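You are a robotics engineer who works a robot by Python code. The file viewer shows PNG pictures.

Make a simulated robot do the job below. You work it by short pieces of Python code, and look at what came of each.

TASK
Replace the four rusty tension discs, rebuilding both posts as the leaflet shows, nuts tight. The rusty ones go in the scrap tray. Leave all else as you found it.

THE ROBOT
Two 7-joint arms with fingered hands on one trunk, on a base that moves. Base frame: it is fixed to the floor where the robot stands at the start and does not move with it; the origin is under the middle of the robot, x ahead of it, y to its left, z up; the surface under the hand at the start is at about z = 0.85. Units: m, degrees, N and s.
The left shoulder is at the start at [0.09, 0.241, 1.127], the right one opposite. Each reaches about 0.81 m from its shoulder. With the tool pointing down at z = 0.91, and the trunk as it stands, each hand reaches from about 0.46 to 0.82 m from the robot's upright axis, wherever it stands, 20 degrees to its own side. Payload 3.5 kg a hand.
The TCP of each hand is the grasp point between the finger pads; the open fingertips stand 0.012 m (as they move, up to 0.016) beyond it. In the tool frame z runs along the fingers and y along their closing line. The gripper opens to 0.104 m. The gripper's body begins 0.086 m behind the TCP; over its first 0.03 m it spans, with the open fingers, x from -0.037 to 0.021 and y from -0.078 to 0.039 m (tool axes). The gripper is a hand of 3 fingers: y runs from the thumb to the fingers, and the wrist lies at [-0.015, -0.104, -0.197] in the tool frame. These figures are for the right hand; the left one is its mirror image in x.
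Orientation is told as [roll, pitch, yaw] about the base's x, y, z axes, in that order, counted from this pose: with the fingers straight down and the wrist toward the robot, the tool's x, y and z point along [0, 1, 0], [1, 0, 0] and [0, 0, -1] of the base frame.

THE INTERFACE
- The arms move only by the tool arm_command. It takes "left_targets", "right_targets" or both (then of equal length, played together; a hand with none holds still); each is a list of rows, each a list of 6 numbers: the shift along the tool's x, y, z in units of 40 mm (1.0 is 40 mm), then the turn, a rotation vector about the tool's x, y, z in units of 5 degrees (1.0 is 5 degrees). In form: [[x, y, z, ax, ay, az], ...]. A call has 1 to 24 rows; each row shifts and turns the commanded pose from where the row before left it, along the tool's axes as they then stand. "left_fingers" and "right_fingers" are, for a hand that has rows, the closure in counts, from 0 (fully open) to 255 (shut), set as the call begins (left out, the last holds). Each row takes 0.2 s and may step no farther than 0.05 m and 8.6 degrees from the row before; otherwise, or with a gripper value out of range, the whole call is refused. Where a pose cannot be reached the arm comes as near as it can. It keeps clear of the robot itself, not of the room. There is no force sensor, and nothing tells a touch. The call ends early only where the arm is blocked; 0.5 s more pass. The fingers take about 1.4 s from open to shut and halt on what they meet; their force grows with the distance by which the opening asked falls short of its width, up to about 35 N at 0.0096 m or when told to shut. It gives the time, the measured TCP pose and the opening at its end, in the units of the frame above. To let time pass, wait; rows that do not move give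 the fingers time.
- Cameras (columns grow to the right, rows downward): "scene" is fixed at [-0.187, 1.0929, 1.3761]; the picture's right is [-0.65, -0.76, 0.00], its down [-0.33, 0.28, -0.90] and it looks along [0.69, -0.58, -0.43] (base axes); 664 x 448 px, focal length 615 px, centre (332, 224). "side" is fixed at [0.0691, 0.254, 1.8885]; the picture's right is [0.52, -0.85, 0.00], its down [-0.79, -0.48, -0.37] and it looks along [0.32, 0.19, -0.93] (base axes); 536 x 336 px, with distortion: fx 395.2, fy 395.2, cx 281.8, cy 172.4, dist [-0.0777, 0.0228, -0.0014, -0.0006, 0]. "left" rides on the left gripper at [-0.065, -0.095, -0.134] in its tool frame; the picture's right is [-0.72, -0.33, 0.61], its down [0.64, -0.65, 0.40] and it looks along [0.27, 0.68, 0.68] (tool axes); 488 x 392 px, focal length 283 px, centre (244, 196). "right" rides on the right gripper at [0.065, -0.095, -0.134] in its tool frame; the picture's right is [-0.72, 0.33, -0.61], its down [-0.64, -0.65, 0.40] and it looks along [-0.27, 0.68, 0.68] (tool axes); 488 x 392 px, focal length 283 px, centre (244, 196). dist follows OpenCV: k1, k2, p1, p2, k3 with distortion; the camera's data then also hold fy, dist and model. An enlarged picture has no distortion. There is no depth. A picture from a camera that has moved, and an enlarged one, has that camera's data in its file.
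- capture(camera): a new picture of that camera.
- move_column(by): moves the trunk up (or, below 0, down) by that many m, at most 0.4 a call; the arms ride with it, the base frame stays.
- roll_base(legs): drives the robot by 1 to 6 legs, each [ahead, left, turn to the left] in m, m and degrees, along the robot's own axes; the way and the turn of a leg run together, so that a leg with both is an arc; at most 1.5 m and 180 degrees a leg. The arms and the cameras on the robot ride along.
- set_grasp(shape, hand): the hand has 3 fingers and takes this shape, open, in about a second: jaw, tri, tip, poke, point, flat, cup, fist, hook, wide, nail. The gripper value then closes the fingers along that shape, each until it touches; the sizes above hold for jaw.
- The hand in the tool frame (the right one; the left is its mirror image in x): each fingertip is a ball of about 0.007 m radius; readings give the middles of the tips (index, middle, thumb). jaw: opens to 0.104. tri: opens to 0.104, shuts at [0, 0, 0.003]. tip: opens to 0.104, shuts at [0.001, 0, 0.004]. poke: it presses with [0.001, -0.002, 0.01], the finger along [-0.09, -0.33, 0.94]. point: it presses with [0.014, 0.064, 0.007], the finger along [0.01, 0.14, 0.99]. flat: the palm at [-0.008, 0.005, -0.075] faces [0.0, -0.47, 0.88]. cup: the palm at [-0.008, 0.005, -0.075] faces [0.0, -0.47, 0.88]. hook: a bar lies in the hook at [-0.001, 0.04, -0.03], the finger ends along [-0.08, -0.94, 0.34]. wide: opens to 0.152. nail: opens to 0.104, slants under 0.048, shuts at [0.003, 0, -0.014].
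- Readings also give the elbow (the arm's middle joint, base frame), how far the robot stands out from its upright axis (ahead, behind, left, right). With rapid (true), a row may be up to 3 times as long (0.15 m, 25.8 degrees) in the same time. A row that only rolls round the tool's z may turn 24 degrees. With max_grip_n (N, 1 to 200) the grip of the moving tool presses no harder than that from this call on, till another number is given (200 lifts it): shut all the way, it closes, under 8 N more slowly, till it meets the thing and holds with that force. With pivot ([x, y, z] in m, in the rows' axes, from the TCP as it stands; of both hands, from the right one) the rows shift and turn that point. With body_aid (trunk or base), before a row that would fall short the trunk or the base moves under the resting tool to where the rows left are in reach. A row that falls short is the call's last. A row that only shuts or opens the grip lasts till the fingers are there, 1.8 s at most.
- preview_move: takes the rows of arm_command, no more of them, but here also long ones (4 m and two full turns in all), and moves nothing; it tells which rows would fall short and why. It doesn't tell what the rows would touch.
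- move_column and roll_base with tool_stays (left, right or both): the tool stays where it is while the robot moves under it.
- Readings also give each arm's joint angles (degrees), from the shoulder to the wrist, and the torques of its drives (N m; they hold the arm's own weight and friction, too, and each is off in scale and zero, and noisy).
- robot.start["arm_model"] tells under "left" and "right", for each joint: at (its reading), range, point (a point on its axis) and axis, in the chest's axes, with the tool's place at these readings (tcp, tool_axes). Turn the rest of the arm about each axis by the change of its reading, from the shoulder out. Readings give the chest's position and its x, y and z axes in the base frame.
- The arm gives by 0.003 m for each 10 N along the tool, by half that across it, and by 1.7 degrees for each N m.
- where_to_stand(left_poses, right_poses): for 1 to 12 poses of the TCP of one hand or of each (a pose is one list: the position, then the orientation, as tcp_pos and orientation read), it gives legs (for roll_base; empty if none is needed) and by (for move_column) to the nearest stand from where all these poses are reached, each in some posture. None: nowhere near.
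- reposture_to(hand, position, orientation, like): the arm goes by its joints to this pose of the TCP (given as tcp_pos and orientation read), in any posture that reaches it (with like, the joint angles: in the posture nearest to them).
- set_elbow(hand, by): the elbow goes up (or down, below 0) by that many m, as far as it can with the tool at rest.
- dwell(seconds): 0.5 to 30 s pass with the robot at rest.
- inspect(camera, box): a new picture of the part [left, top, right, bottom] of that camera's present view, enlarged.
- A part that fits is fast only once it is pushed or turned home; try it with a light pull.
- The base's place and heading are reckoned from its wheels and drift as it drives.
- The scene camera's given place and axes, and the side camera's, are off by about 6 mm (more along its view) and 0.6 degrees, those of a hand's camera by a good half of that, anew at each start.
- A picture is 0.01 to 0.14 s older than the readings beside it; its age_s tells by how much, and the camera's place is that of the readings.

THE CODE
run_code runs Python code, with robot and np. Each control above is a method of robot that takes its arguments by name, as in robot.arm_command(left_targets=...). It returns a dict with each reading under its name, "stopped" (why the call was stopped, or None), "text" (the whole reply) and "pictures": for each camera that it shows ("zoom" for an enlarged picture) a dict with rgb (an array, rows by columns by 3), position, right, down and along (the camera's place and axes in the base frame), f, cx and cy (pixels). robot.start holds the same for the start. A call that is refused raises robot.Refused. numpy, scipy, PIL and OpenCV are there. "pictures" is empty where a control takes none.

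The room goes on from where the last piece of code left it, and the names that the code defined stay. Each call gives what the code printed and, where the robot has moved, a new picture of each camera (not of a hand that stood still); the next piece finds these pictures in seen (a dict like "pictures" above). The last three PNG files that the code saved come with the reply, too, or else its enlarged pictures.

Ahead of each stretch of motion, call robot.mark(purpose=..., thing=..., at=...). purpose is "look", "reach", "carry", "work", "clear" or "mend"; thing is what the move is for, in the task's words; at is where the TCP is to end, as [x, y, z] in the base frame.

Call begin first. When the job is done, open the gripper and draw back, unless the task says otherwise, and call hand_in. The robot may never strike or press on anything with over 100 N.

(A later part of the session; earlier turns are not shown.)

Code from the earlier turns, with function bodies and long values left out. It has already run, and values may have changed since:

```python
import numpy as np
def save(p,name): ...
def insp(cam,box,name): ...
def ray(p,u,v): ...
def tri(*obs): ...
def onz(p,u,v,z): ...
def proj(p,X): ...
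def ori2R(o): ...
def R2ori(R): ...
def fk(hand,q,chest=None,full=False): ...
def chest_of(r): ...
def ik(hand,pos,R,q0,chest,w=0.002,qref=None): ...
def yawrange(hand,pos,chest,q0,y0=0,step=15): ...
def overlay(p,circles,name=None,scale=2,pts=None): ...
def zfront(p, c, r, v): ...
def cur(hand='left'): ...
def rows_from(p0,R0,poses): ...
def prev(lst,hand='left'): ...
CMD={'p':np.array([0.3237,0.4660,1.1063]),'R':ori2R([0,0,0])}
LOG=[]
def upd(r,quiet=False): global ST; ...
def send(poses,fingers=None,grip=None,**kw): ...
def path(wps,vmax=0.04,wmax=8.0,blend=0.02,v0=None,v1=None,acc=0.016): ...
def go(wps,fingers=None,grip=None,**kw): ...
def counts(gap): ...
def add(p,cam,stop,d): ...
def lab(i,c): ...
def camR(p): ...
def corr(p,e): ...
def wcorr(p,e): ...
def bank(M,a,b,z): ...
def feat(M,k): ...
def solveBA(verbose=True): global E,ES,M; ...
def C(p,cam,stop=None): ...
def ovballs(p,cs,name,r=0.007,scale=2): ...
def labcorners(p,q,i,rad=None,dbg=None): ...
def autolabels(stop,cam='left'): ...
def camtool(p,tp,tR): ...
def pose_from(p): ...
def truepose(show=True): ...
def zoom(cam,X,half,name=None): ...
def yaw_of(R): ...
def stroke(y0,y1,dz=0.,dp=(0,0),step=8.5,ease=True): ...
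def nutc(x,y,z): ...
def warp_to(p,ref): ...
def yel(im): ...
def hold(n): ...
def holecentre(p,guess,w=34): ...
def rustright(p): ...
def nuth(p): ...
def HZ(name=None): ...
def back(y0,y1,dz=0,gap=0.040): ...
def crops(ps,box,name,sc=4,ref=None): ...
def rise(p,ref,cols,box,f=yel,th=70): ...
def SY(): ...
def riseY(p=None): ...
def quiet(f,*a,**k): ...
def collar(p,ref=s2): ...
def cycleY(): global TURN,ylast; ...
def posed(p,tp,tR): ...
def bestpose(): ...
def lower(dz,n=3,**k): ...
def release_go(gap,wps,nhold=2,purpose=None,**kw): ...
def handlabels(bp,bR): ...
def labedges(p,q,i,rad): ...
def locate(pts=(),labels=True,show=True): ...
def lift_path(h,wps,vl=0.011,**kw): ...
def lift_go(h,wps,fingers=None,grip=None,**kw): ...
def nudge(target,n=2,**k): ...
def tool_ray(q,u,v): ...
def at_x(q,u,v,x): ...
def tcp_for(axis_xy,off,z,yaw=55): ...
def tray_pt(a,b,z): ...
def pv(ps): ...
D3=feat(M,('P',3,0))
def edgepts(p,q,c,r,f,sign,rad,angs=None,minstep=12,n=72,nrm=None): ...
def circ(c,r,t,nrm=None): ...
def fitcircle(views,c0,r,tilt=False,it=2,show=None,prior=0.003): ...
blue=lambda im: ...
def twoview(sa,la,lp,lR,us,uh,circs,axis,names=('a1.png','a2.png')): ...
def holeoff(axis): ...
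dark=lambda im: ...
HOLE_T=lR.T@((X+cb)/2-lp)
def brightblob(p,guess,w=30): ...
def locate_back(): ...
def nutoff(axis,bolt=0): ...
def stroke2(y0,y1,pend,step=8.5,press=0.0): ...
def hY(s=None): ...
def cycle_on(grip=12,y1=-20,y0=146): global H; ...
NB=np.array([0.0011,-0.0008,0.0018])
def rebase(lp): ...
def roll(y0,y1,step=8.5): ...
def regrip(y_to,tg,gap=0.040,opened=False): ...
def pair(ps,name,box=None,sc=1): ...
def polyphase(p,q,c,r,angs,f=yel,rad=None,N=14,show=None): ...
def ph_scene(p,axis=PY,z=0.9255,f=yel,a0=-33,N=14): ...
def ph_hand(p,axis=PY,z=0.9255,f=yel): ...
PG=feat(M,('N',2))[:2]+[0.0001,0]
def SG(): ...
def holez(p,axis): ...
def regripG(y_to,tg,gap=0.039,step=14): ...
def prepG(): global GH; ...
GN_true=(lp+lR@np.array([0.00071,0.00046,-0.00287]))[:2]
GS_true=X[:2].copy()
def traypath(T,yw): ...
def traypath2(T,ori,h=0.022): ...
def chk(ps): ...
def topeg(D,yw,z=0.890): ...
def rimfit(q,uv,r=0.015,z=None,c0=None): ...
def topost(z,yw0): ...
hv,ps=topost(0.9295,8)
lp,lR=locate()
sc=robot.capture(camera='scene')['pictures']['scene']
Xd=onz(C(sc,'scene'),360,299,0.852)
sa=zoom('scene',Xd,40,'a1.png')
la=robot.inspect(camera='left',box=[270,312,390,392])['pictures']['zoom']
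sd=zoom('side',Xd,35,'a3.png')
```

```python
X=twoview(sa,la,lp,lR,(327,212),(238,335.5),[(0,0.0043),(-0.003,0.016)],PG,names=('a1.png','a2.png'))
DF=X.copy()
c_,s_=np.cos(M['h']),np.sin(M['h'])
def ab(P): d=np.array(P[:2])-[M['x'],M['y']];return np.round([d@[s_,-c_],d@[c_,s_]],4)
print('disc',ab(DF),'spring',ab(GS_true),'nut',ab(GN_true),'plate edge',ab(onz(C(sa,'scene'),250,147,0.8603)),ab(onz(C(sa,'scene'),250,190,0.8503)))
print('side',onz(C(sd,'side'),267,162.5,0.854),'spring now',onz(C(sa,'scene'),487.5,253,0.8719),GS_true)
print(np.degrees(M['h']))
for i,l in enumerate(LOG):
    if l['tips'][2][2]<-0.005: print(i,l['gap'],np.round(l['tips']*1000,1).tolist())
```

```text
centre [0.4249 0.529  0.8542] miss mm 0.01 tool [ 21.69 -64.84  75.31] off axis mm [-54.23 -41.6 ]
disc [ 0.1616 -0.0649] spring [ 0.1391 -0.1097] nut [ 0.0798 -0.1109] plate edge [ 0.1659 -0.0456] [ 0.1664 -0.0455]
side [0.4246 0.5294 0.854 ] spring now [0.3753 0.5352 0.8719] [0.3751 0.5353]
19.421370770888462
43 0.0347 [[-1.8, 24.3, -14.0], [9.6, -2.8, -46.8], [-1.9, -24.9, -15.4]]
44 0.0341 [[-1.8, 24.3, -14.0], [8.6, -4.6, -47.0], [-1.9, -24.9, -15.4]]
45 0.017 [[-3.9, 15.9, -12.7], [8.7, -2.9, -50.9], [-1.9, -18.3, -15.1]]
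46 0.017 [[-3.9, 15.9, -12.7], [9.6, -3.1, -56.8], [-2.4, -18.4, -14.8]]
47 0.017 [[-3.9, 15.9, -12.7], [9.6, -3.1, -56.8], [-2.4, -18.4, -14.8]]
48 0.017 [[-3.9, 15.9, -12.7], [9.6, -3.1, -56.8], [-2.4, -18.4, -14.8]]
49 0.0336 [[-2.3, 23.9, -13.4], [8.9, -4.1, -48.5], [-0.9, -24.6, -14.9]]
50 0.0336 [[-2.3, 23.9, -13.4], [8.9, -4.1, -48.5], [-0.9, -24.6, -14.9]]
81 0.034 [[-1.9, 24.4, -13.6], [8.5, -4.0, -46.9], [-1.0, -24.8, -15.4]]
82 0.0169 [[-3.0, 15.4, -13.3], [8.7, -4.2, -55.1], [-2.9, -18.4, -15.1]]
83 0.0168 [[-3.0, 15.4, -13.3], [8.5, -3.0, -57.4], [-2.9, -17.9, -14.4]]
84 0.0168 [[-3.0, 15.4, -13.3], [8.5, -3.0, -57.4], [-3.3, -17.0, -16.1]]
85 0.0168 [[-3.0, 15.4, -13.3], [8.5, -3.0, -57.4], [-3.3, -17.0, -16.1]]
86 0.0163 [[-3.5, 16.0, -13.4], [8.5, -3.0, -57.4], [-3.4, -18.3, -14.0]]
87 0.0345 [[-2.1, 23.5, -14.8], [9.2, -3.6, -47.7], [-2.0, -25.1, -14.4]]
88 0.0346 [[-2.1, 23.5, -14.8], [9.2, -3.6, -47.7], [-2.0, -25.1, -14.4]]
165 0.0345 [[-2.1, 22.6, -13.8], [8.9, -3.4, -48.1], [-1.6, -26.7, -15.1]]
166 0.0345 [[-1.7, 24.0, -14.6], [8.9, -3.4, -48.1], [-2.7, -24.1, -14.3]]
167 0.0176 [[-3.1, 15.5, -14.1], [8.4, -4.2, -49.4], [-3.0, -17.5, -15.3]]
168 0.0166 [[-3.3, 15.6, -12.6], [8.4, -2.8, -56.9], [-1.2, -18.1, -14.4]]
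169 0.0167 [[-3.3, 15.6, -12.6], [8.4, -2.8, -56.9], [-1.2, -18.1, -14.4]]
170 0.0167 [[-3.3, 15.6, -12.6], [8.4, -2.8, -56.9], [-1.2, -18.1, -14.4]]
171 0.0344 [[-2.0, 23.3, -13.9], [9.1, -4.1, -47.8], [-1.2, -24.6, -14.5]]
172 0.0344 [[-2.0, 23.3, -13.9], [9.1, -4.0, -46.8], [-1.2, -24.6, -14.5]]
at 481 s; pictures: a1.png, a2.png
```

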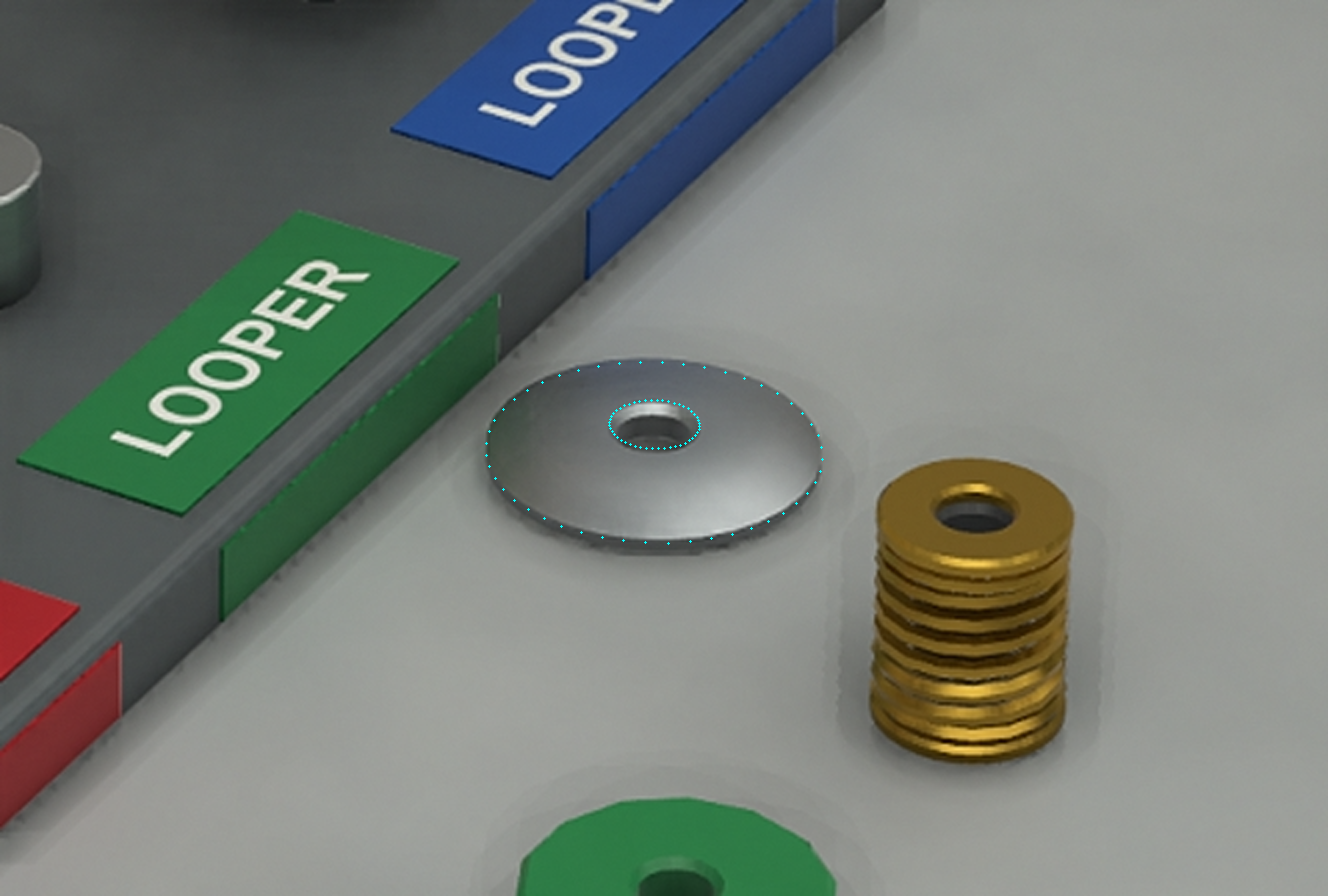

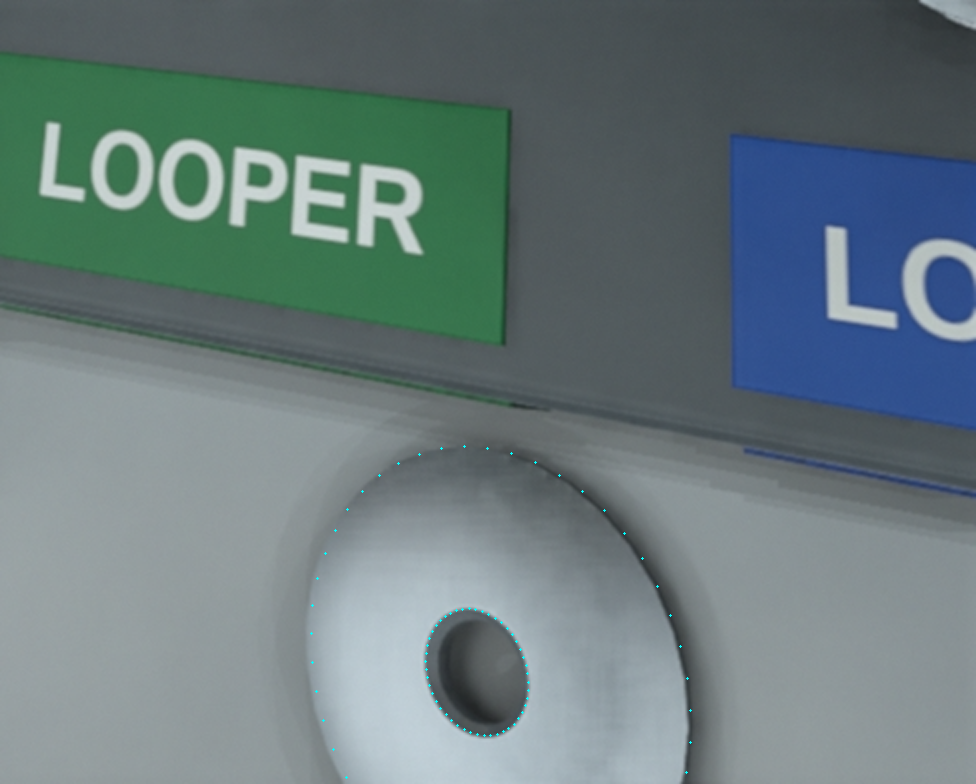

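```python
YD=109.4;DFc=np.array([0.4248,0.5291])
wt=tcp_for(DFc,(-0.0021,-0.0004),0.8443,YD)
robot.mark(purpose='mend',thing='new disc that fell on the table',at=[float(x) for x in wt])
c=CMD['p'].copy();hv=np.r_[wt[:2]-NB[:2],0.893]
ps=lift_path(0.013,[(np.r_[c[:2]+(hv[:2]-c[:2])*0.85,0.943],92,0.02),(hv,YD)],vmax=0.03)
ps2=[(np.r_[hv[:2],z],ori2R([0,0,YD])) for z in (0.87,0.842)]
print(len(ps),chk(ps+ps2))
if chk(ps+ps2)=='ok':
    send(ps)
    upd(robot.set_grasp(shape='nail',hand='left'))
    send(path([(np.r_[hv[:2],0.858],YD)],vmax=0.008,v0=0.002,v1=0.002),fingers=counts(0.042))
    lp,lR=locate()
    print('disc in tool mm',np.round(lR.T@(np.r_[DFc,0.8503]-lp)*1000,2))
    sa=zoom('scene',np.r_[DFc,0.865],45,'a1.png');la=HZ('a2.png')
```

```text
11 ok
#190 t 483.3 stopped None | cmd [0.4216 0.5296 0.893 ] [  0.    0.  109.4] meas [0.4229 0.5276 0.896 ] [0.2, -0.2, 109.7] err mm [ 1.3 -2.   3. ]
   gap 0.0225 tips [[-0.0084, 0.0186, 0.0039], [0.0093, 0.0191, 0.004], [-0.0004, -0.0197, 0.003]] q [-36.9, 109.8, 33.4, 105.4, 73.9, -98.8, 139.1] tq [8.41, 5.53, 6.82, -1.99, -0.42, -0.3, -0.05]
#191 t 484.2 stopped None | cmd [0.4216 0.5296 0.893 ] [  0.    0.  109.4] meas [0.423  0.5275 0.8959] [0.1, -0.1, 109.5] err mm [ 1.4 -2.1  2.9]
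   gap 0.1013 tips [[-0.0009, 0.0576, 0.0031], [0.0087, -0.0036, -0.0435], [-0.0002, -0.0583, 0.0019]] q [-36.8, 109.7, 33.4, 105.3, 73.9, -98.7, 138.9] tq [9.26, 4.79, 6.51, -1.42, -0.5, -0.41, -0.12]
#192 t 485.7 stopped None | cmd [0.4216 0.5296 0.858 ] [  0.    0.  109.4] meas [0.4209 0.5281 0.8605] [0.1, -0.1, 109.5] err mm [-0.7 -1.5  2.5]
   gap 0.0459 tips [[-0.0008, 0.028, -0.0135], [0.0091, -0.0045, -0.0487], [-0.0002, -0.033, -0.0116]] q [-42.2, 111.2, 32.1, 104.4, 72.8, -93.2, 142.0] tq [9.75, 4.25, 6.26, -1.2, -0.47, -0.44, -0.06]
   located [0.4226 0.528  0.8603] [  0.14  -0.01 109.56] sd mm [0.06 0.07 0.14] edges 15 rms 0.35 loc-cmd mm [ 0.97 -1.55  2.29]
disc in tool mm [-2.5   0.25  9.99]
at 486 s; pictures: scene, left, side, a1.png, a2.png
```

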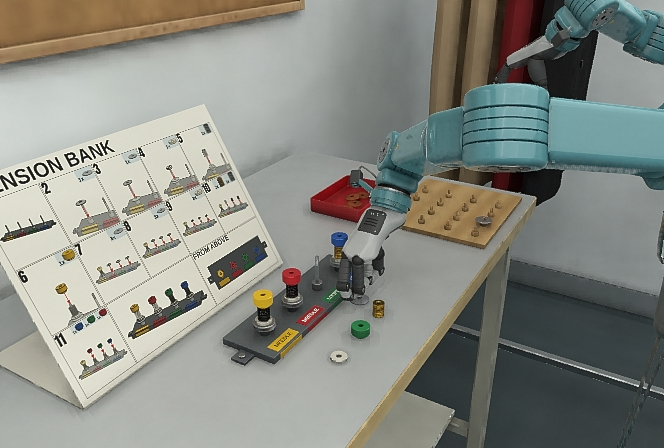

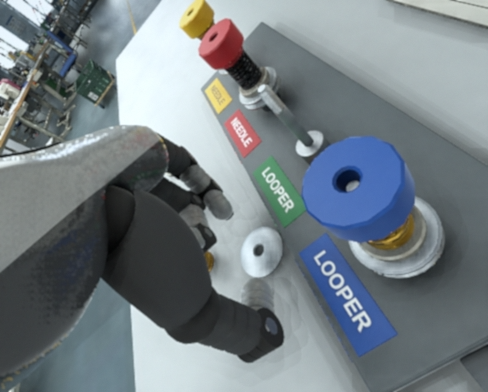

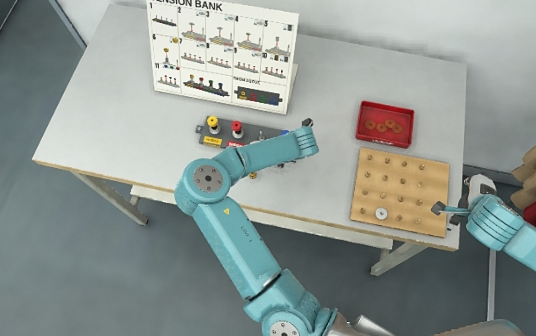

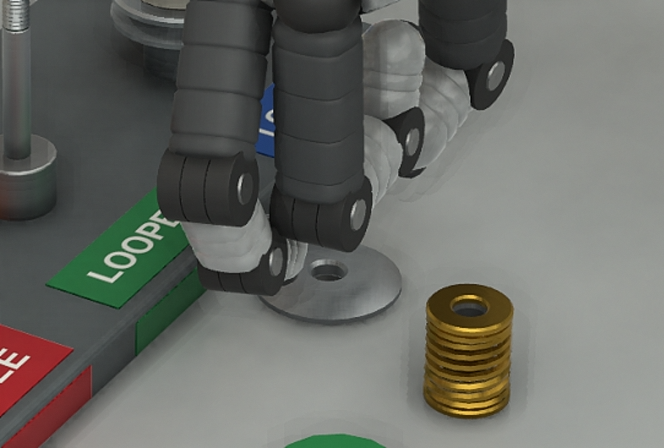

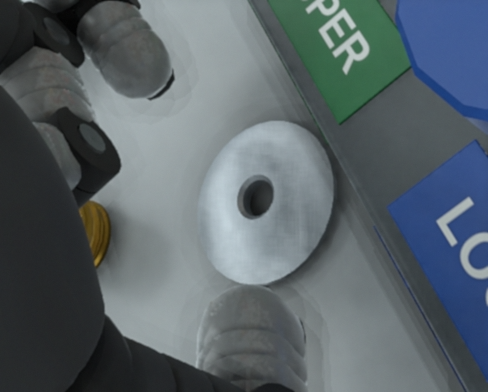

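```python
d=np.r_[wt[:2]-lp[:2],0.8455-lp[2]];d[:2]*=0.7;print(d)
send([(CMD['p']+d*u,CMD['R']) for u in (0.2,0.55,0.85,1)],fingers=counts(0.036))
lp,lR=locate()
print('disc in tool mm',np.round(lR.T@(np.r_[DFc,0.8503]-lp)*1000,2))
sa=zoom('scene',np.r_[DFc,0.86],36,'a1.png');la=HZ('a2.png')
```

```text
[ 0.0001  0.0005 -0.0148]
#193 t 487.0 stopped None | cmd [0.4217 0.5301 0.8432] [  0.    0.  109.4] meas [0.4221 0.5298 0.847 ] [0.1, -0.1, 109.5] err mm [ 0.4 -0.3  3.8]
   gap 0.0351 tips [[-0.0022, 0.0255, -0.0132], [0.009, -0.004, -0.0471], [-0.0008, -0.0261, -0.0146]] q [-44.8, 112.2, 31.8, 103.3, 72.6, -90.7, 143.1] tq [10.06, 3.91, 6.22, -1.25, -0.44, -0.4, -0.13]
   located [0.4236 0.5291 0.8454] [  0.17  -0.03 109.58] sd mm [0.08 0.08 0.15] edges 12 rms 0.39 loc-cmd mm [ 1.92 -1.    2.18]
disc in tool mm [-1.11 -0.4  -4.91]
at 487 s; pictures: scene, left, side, a1.png, a2.png
```

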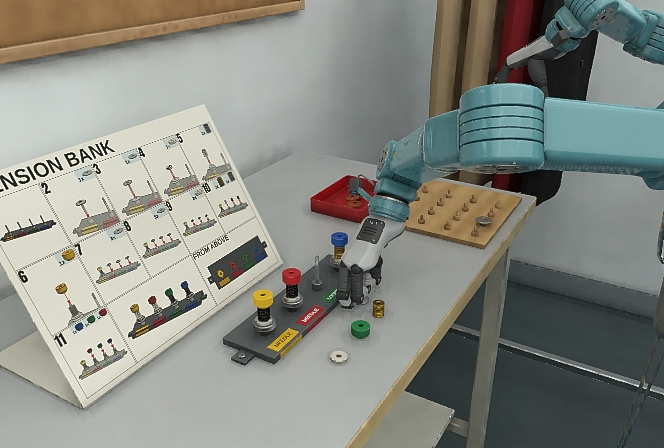

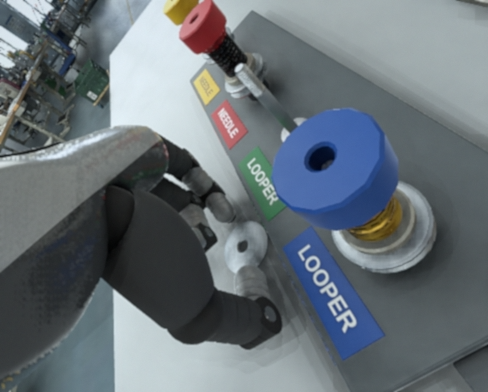

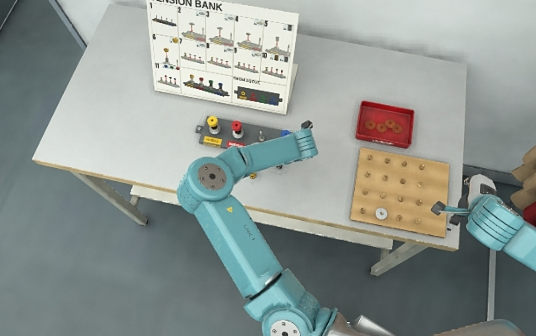

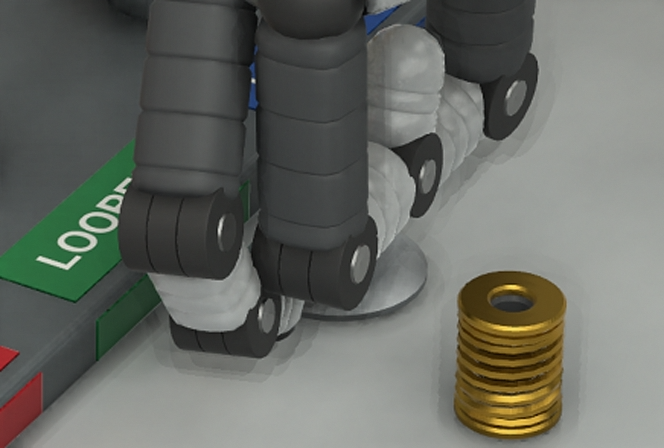

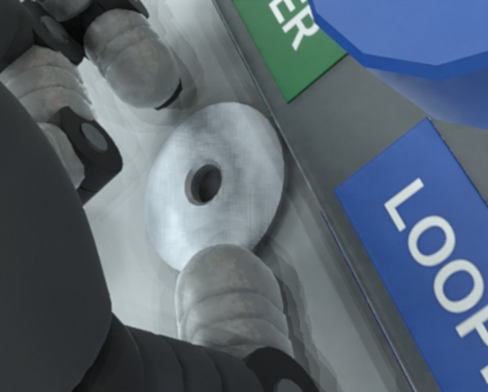

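```python
d=np.array([-0.0011,-0.0004,-0.0024])
send([(CMD['p']+d*np.array([1,1,u]),CMD['R']) for u in (0.5,1)])
lp,lR=locate()
print('disc in tool mm',np.round(lR.T@(np.r_[DFc,0.8503]-lp)*1000,2))
sa=zoom('scene',np.r_[DFc,0.86],36,'a1.png');la=HZ('a2.png')
```

```text
#194 t 487.7 stopped None | cmd [0.4206 0.5297 0.8408] [  0.    0.  109.4] meas [0.4209 0.5282 0.8435] [0.1, -0.2, 109.5] err mm [ 0.3 -1.5  2.7]
   gap 0.0357 tips [[-0.0022, 0.0255, -0.0132], [0.009, -0.004, -0.0471], [-0.0008, -0.0261, -0.0146]] q [-44.9, 112.0, 31.5, 103.8, 72.2, -90.5, 143.6] tq [9.64, 3.63, 5.65, -0.72, -0.26, -0.34, -0.04]
   located [0.4213 0.5283 0.8429] [  0.18  -0.04 109.52] sd mm [0.08 0.08 0.15] edges 12 rms 0.39 loc-cmd mm [ 0.74 -1.36  2.07]
disc in tool mm [-3.51 -0.44 -7.44]
at 488 s; pictures: scene, side, a1.png, a2.png
```

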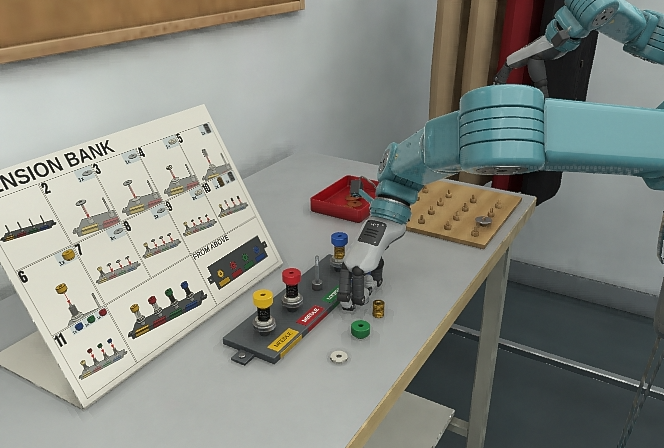

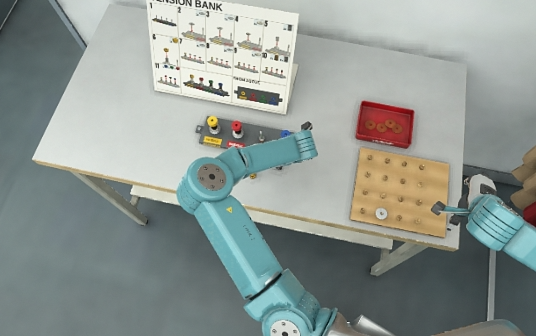

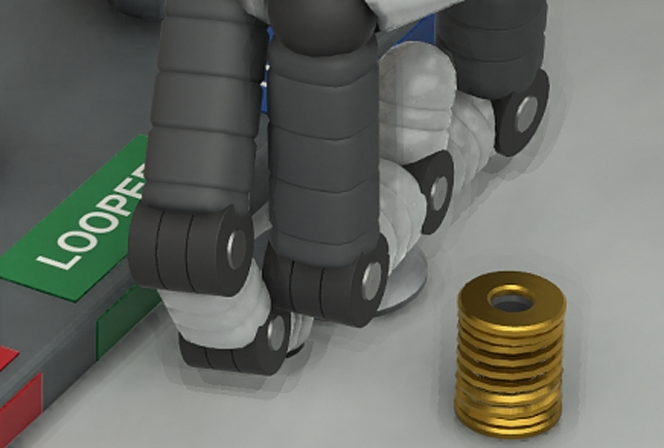

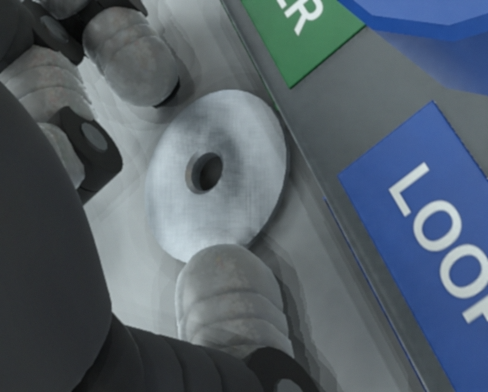

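```python
d=np.array([0.0009,0.0003,-0.0014])
send([(CMD['p']+d*np.array([1,1,u]),CMD['R']) for u in (0.3,1)])
lp,lR=locate()
print('disc in tool mm',np.round(lR.T@(np.r_[DFc,0.8503]-lp)*1000,2))
la0=la;sa=zoom('scene',np.r_[DFc,0.86],36,'a1.png');la=HZ();pair([la0,la],'a2.png')
```

```text
#195 t 488.4 stopped None | cmd [0.4215 0.53   0.8394] [  0.    0.  109.4] meas [0.4219 0.5274 0.8431] [0.1, -0.2, 109.7] err mm [ 0.4 -2.6  3.7]
   gap 0.0362 tips [[-0.0022, 0.0255, -0.0132], [0.009, -0.004, -0.0471], [-0.0008, -0.0261, -0.0146]] q [-45.2, 112.4, 31.6, 103.3, 72.5, -90.3, 143.5] tq [8.32, 4.23, 6.1, -1.55, -0.26, -0.13, -0.06]
   located [0.4227 0.5287 0.8426] [  0.14  -0.07 109.63] sd mm [0.08 0.08 0.13] edges 14 rms 0.42 loc-cmd mm [ 1.2  -1.34  3.17]
disc in tool mm [-2.12 -0.29 -7.73]
at 488 s; pictures: scene, side, a1.png, a2.png
```

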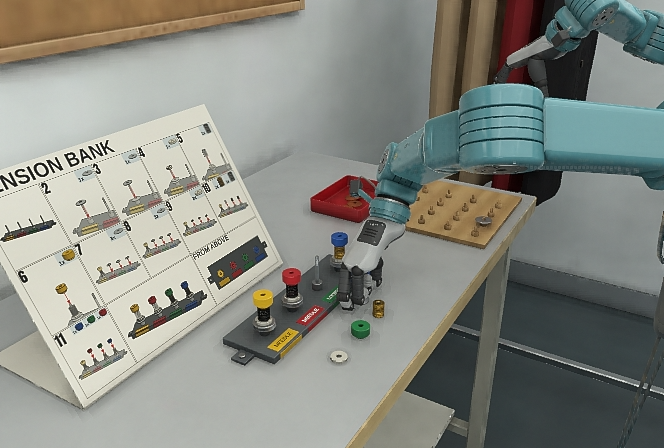

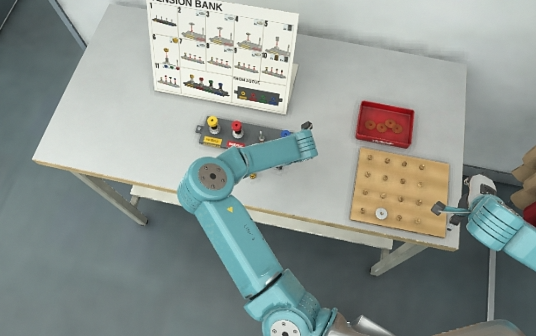

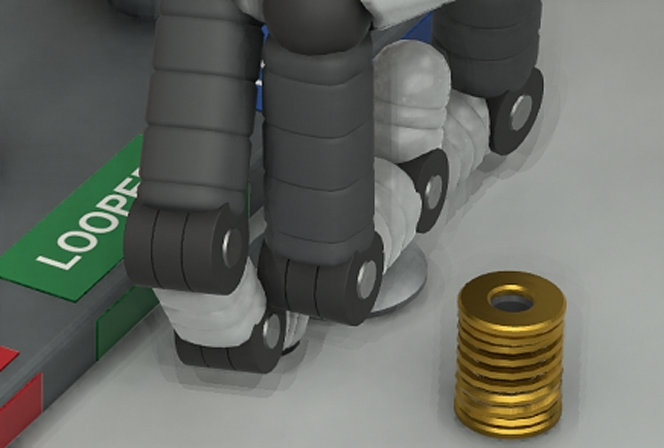

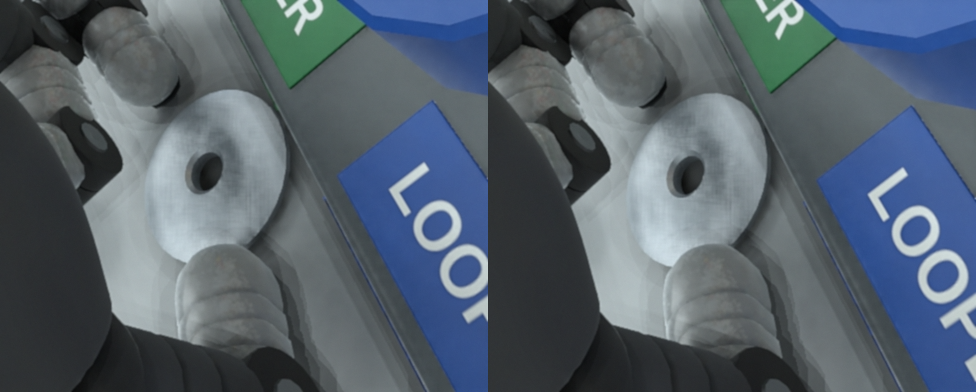

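```python
send(hold(1),fingers=255,grip=5)
lp,lR=locate()
la0=la;sa=zoom('scene',np.r_[DFc,0.86],36,'a1.png');la=HZ();pair([la0,la],'a2.png',sc=1.5)
```

```text
#196 t 490.0 stopped None | cmd [0.4215 0.53   0.8394] [  0.    0.  109.4] meas [0.4223 0.5269 0.8432] [0.1, -0.1, 109.6] err mm [ 0.8 -3.1  3.8]
   gap 0.0261 tips [[-0.0029, 0.0209, -0.0145], [0.0092, -0.0028, -0.0541], [-0.0025, -0.0213, -0.015]] q [-45.2, 112.4, 31.7, 103.3, 72.5, -90.3, 143.5] tq [8.64, 3.73, 5.38, -1.61, -0.42, -0.33, -0.08]
   located [0.4231 0.5282 0.8427] [  0.13  -0.   109.57] sd mm [0.08 0.08 0.14] edges 13 rms 0.42 loc-cmd mm [ 1.64 -1.83  3.27]
at 490 s; pictures: scene, left, side, a1.png, a2.png
```

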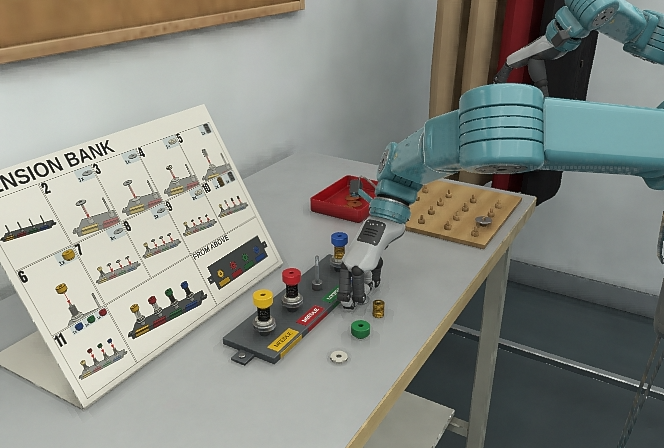

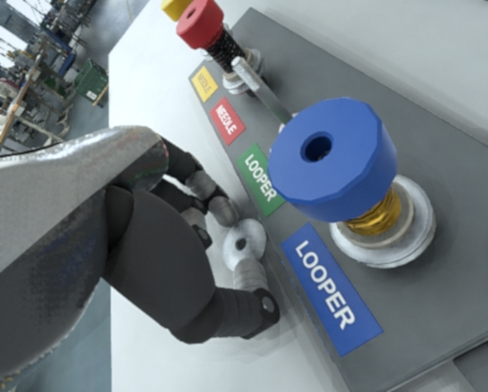

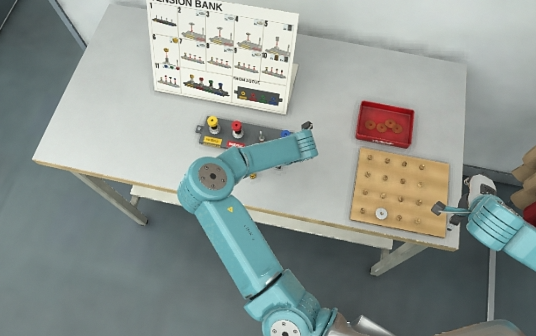

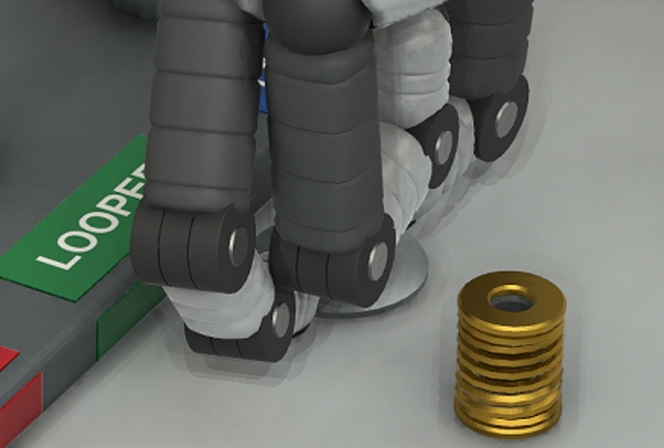

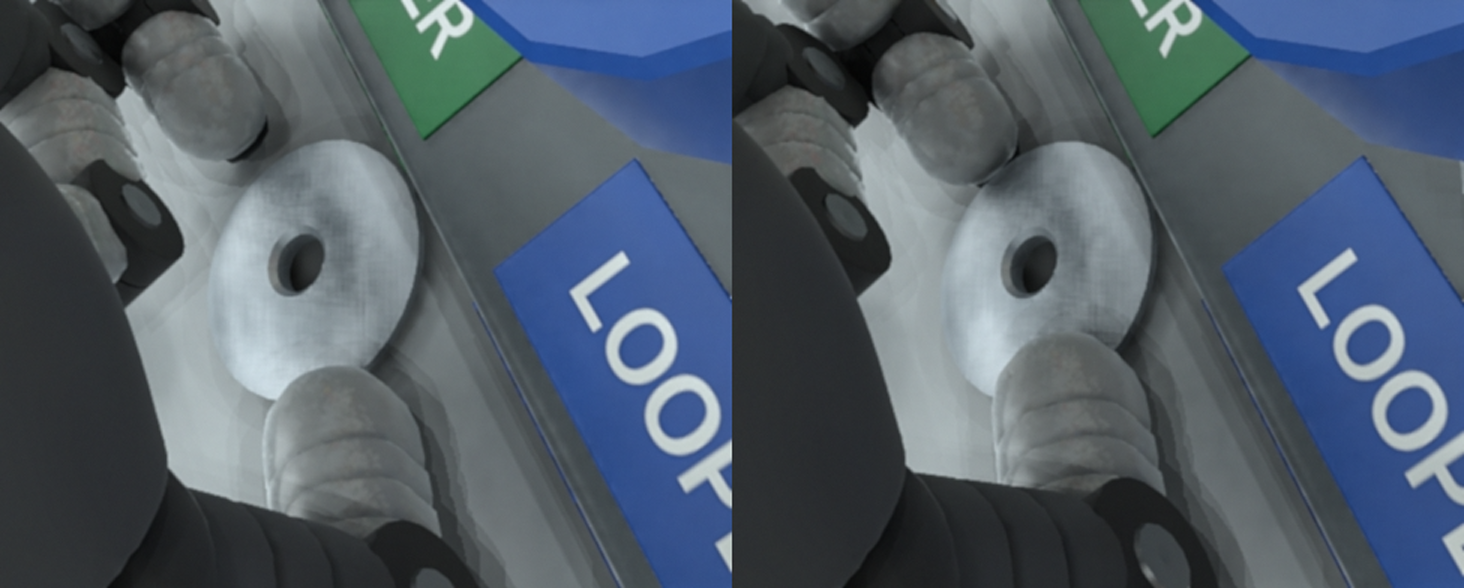

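```python
c=CMD['p'].copy()
send([(c+[0,0,z],CMD['R']) for z in (0.002,0.007,0.013)])
lp,lR=locate()
la0=la;sa=zoom('scene',np.r_[DFc,0.865],36,'a1.png');la=HZ();pair([la0,la],'a2.png',sc=1.5)
```

```text
#197 t 491.1 stopped None | cmd [0.4215 0.53   0.8524] [  0.    0.  109.4] meas [0.4234 0.5289 0.8543] [0.1, -0.1, 109.6] err mm [ 1.9 -1.1  1.9]
   gap 0.0258 tips [[-0.0029, 0.0209, -0.0145], [0.0084, -0.0031, -0.0557], [-0.0025, -0.0213, -0.015]] q [-43.1, 111.7, 31.7, 103.8, 72.9, -92.0, 142.4] tq [9.39, 4.54, 6.33, -1.24, -0.48, -0.48, -0.06]
   located [0.4235 0.529  0.8543] [  0.13   0.03 109.59] sd mm [0.07 0.07 0.14] edges 15 rms 0.36 loc-cmd mm [ 2.02 -1.01  1.9 ]
at 491 s; pictures: scene, left, side, a1.png, a2.png
```

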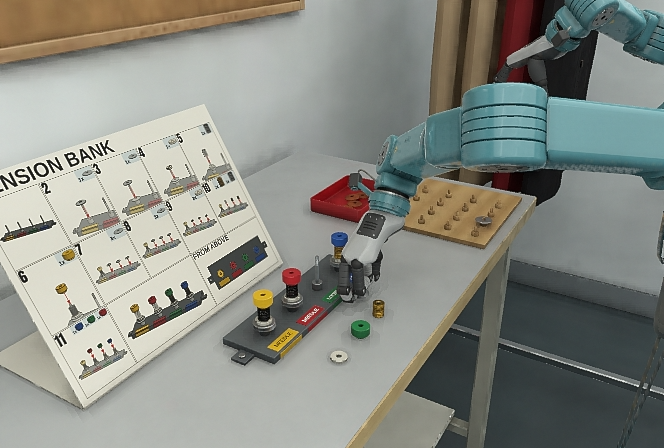

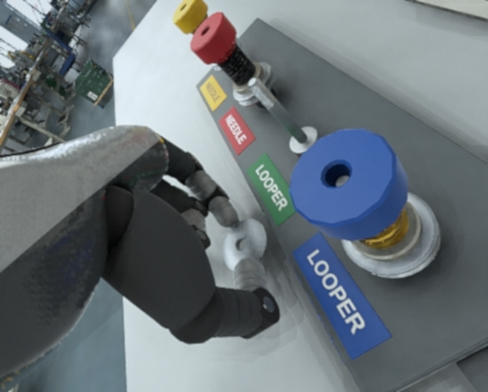

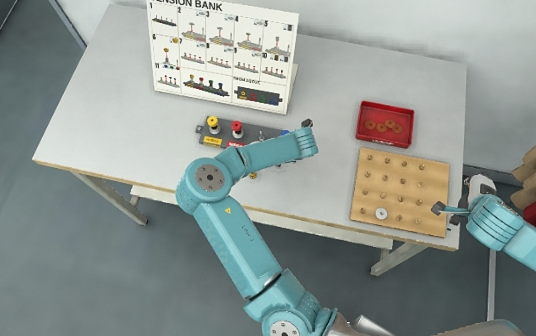

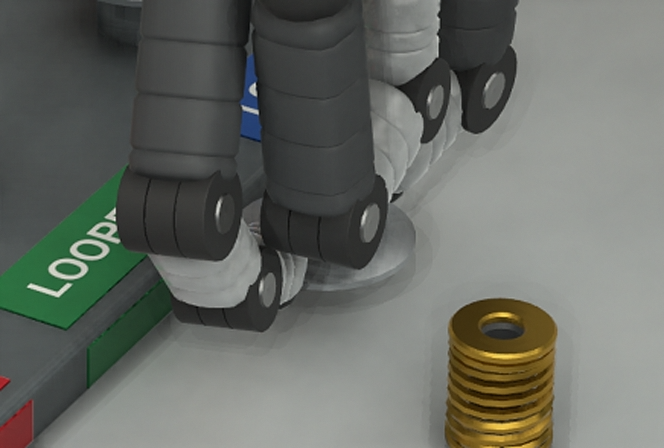

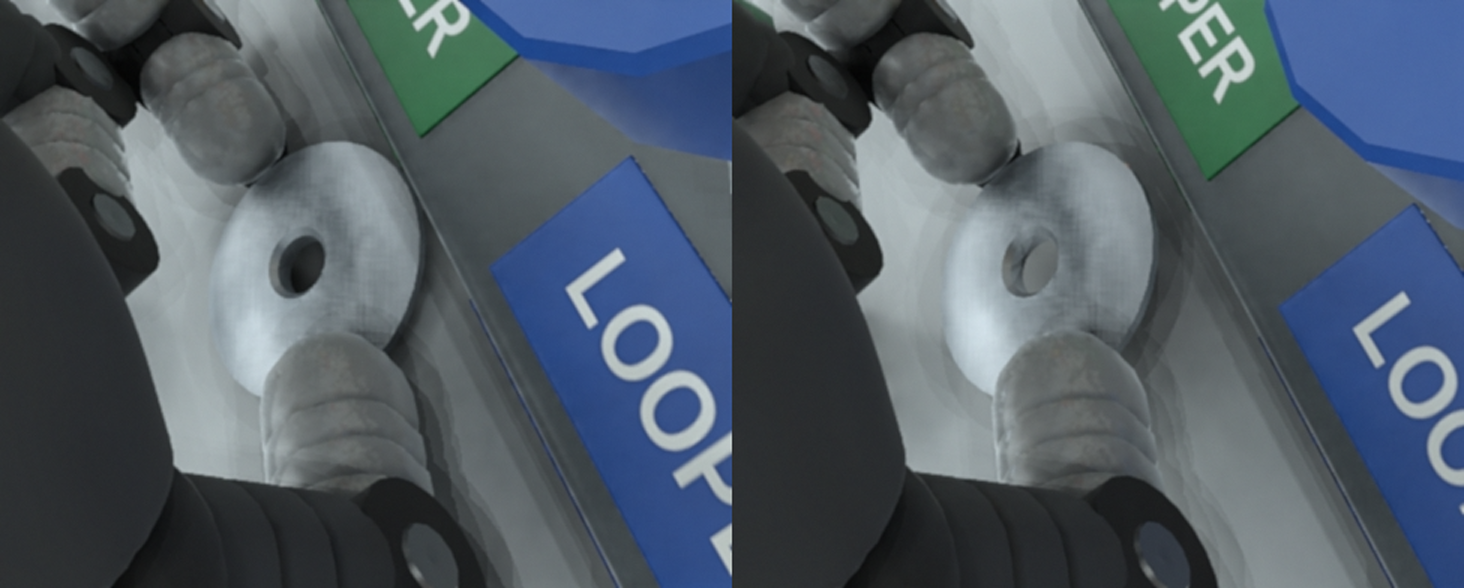

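```python
hv=tcp_for(PG,(-0.0018,-0.0003),0.918)-np.array([0.0015,-0.0008,0.002])
robot.mark(purpose='carry',thing='new disc, dome up',at=[float(x) for x in tcp_for(PG,(-0.0018,-0.0003),0.8667)])
c=CMD['p'].copy()
ps=path([(c+[0,0,0.02],YD,0.008),(np.r_[c[:2]+(hv[:2]-c[:2])*0.1,0.927],88,0.02),(np.r_[hv[:2],0.929],55,0.006),(hv,55)],vmax=0.012,wmax=5.5,v0=0.003,v1=0.002,acc=0.004)
print(len(ps),chk(ps))
send(ps)
lp,lR=locate()
la0=la;sa=zoom('scene',np.r_[PG,0.918],40,'a1.png');la=HZ('a2.png')
```

```text
16 ok
#198 t 494.6 stopped None | cmd [0.4763 0.5727 0.916 ] [ 0.  0. 55.] meas [0.4767 0.5713 0.9178] [-0.2, -0.2, 55.2] err mm [ 0.4 -1.4  1.8]
   gap 0.0258 tips [[-0.0029, 0.0209, -0.0145], [0.0084, -0.0031, -0.0557], [-0.0025, -0.0213, -0.015]] q [-20.2, 93.0, 28.3, 104.0, 55.6, -75.1, 76.9] tq [7.71, 7.69, 8.12, -0.03, -0.71, 0.26, -0.13]
   located [0.4777 0.5715 0.9171] [-0.24 -0.07 55.19] sd mm [0.1  0.1  0.22] edges 7 rms 0.41 loc-cmd mm [ 1.32 -1.14  1.08]
at 495 s; pictures: scene, left, side, a1.png, a2.png
```

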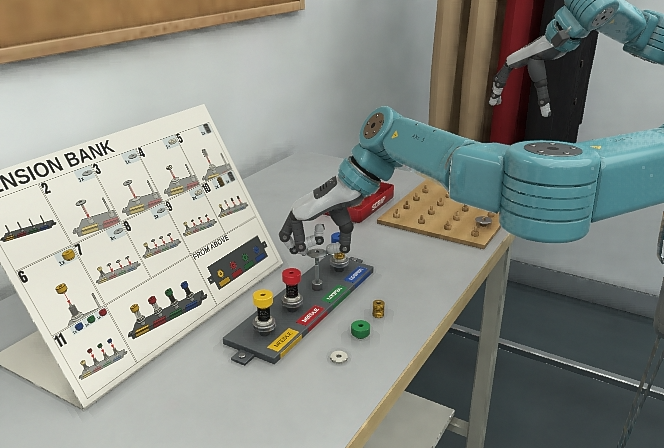

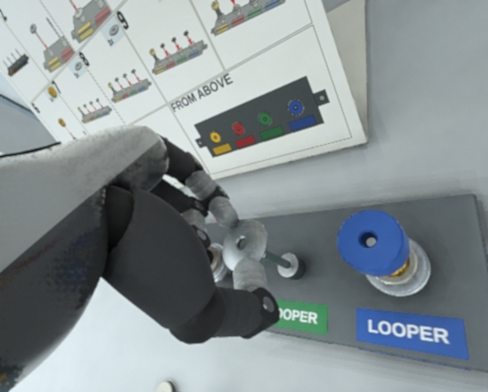

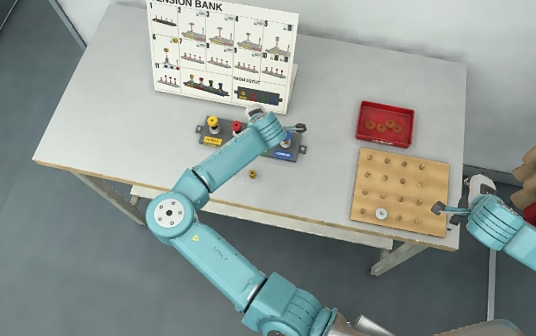

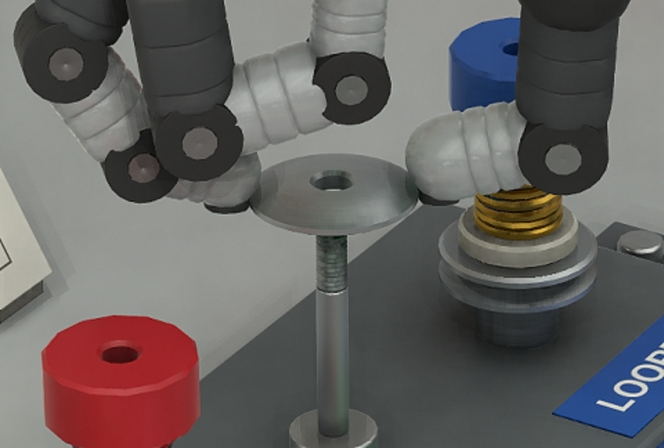

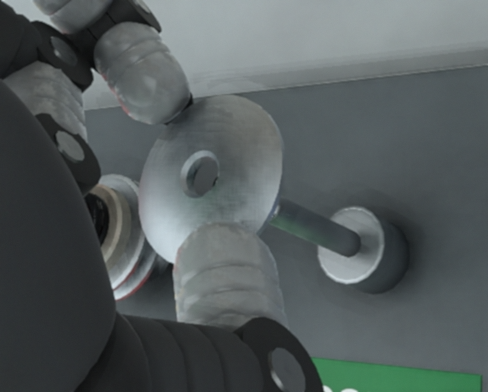

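```python
X=twoview(sa,la,lp,lR,(331.5,180),(200,173.5),[(0,0.0043),(-0.003,0.016)],PG)
HOLE_N=lR.T@(X-lp)
```

```text
centre [0.4794 0.5702 0.9278] miss mm 0.05 tool [ -2.29  -0.11 -10.71] off axis mm [ 0.3  -0.45]
at 495 s; pictures: a1.png, a2.png
```

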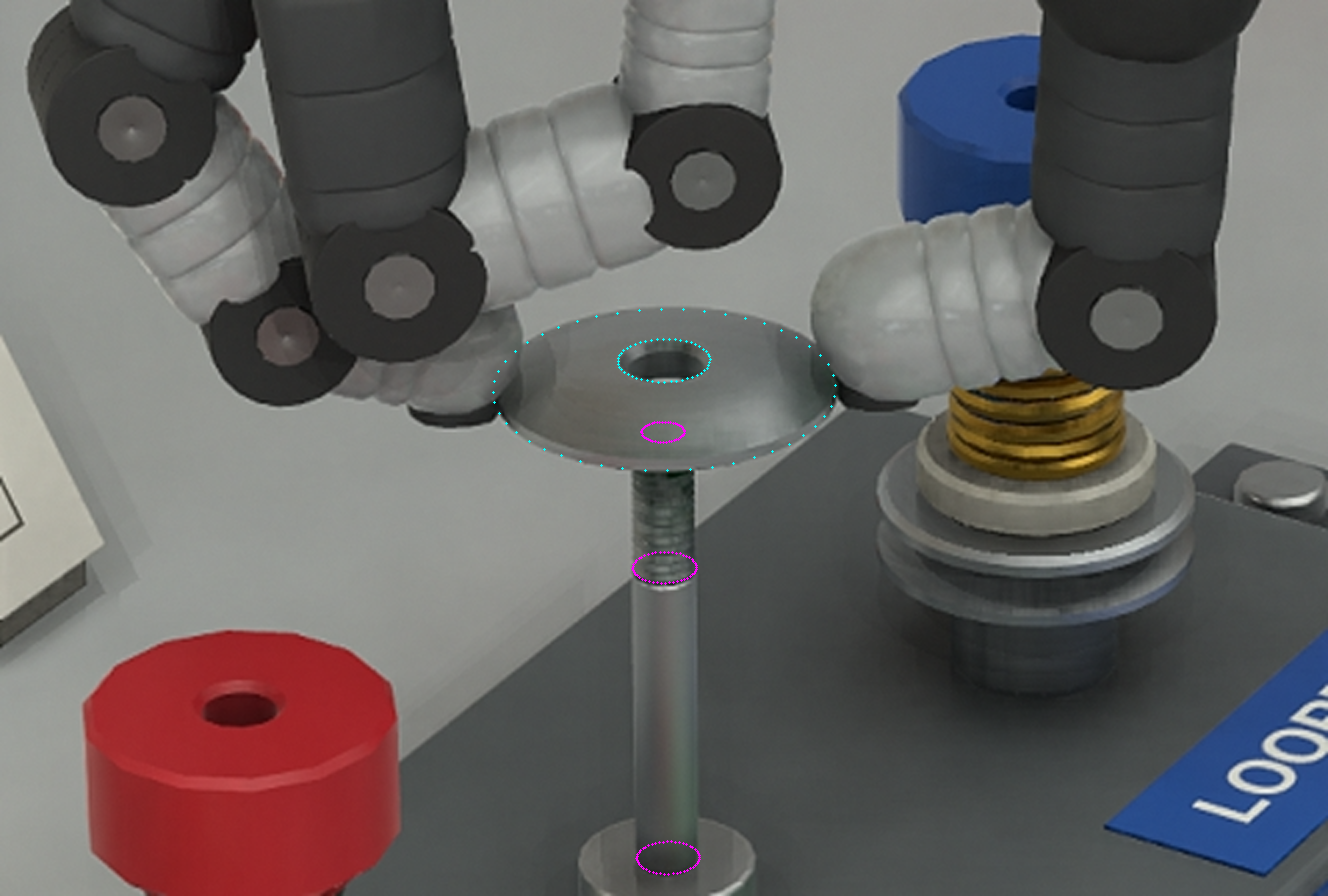

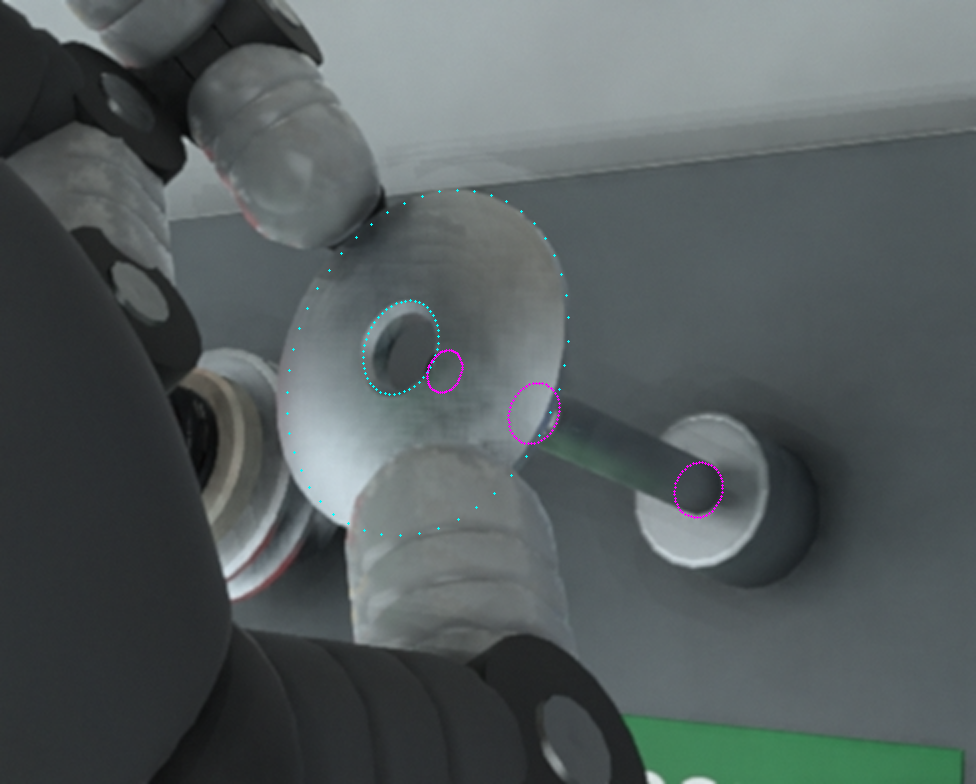

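```python
c=CMD['p'].copy()
send([(c+[-0.0003,0.0004,-z],CMD['R']) for z in (0.0015,0.004,0.007,0.011,0.014)])
lp,lR=locate();X=lp+lR@HOLE_N;print('hole',X,np.round((X[:2]-PG)*1000,2))
sa=zoom('scene',np.r_[PG,0.91],40,'a1.png');la=HZ('a2.png')
```

```text
#199 t 496.0 stopped None | cmd [0.476  0.5731 0.902 ] [ 0.  0. 55.] meas [0.4771 0.5734 0.9041] [-0.2, -0.2, 55.2] err mm [1.1 0.3 2.1]
   gap 0.0257 tips [[-0.0019, 0.0202, -0.0134], [0.0084, -0.0031, -0.0557], [-0.0025, -0.0213, -0.015]] q [-21.5, 93.2, 27.0, 104.0, 54.6, -73.1, 78.6] tq [6.83, 8.01, 7.55, -0.65, -0.56, 0.26, -0.05]
   located [0.4776 0.5711 0.9043] [-0.19 -0.11 55.19] sd mm [0.09 0.2  0.44] edges 6 rms 0.39 loc-cmd mm [ 1.55 -1.99  2.3 ]
hole [0.4794 0.5697 0.915 ] [ 0.23 -0.91]
at 496 s; pictures: scene, left, side, a1.png, a2.png
```

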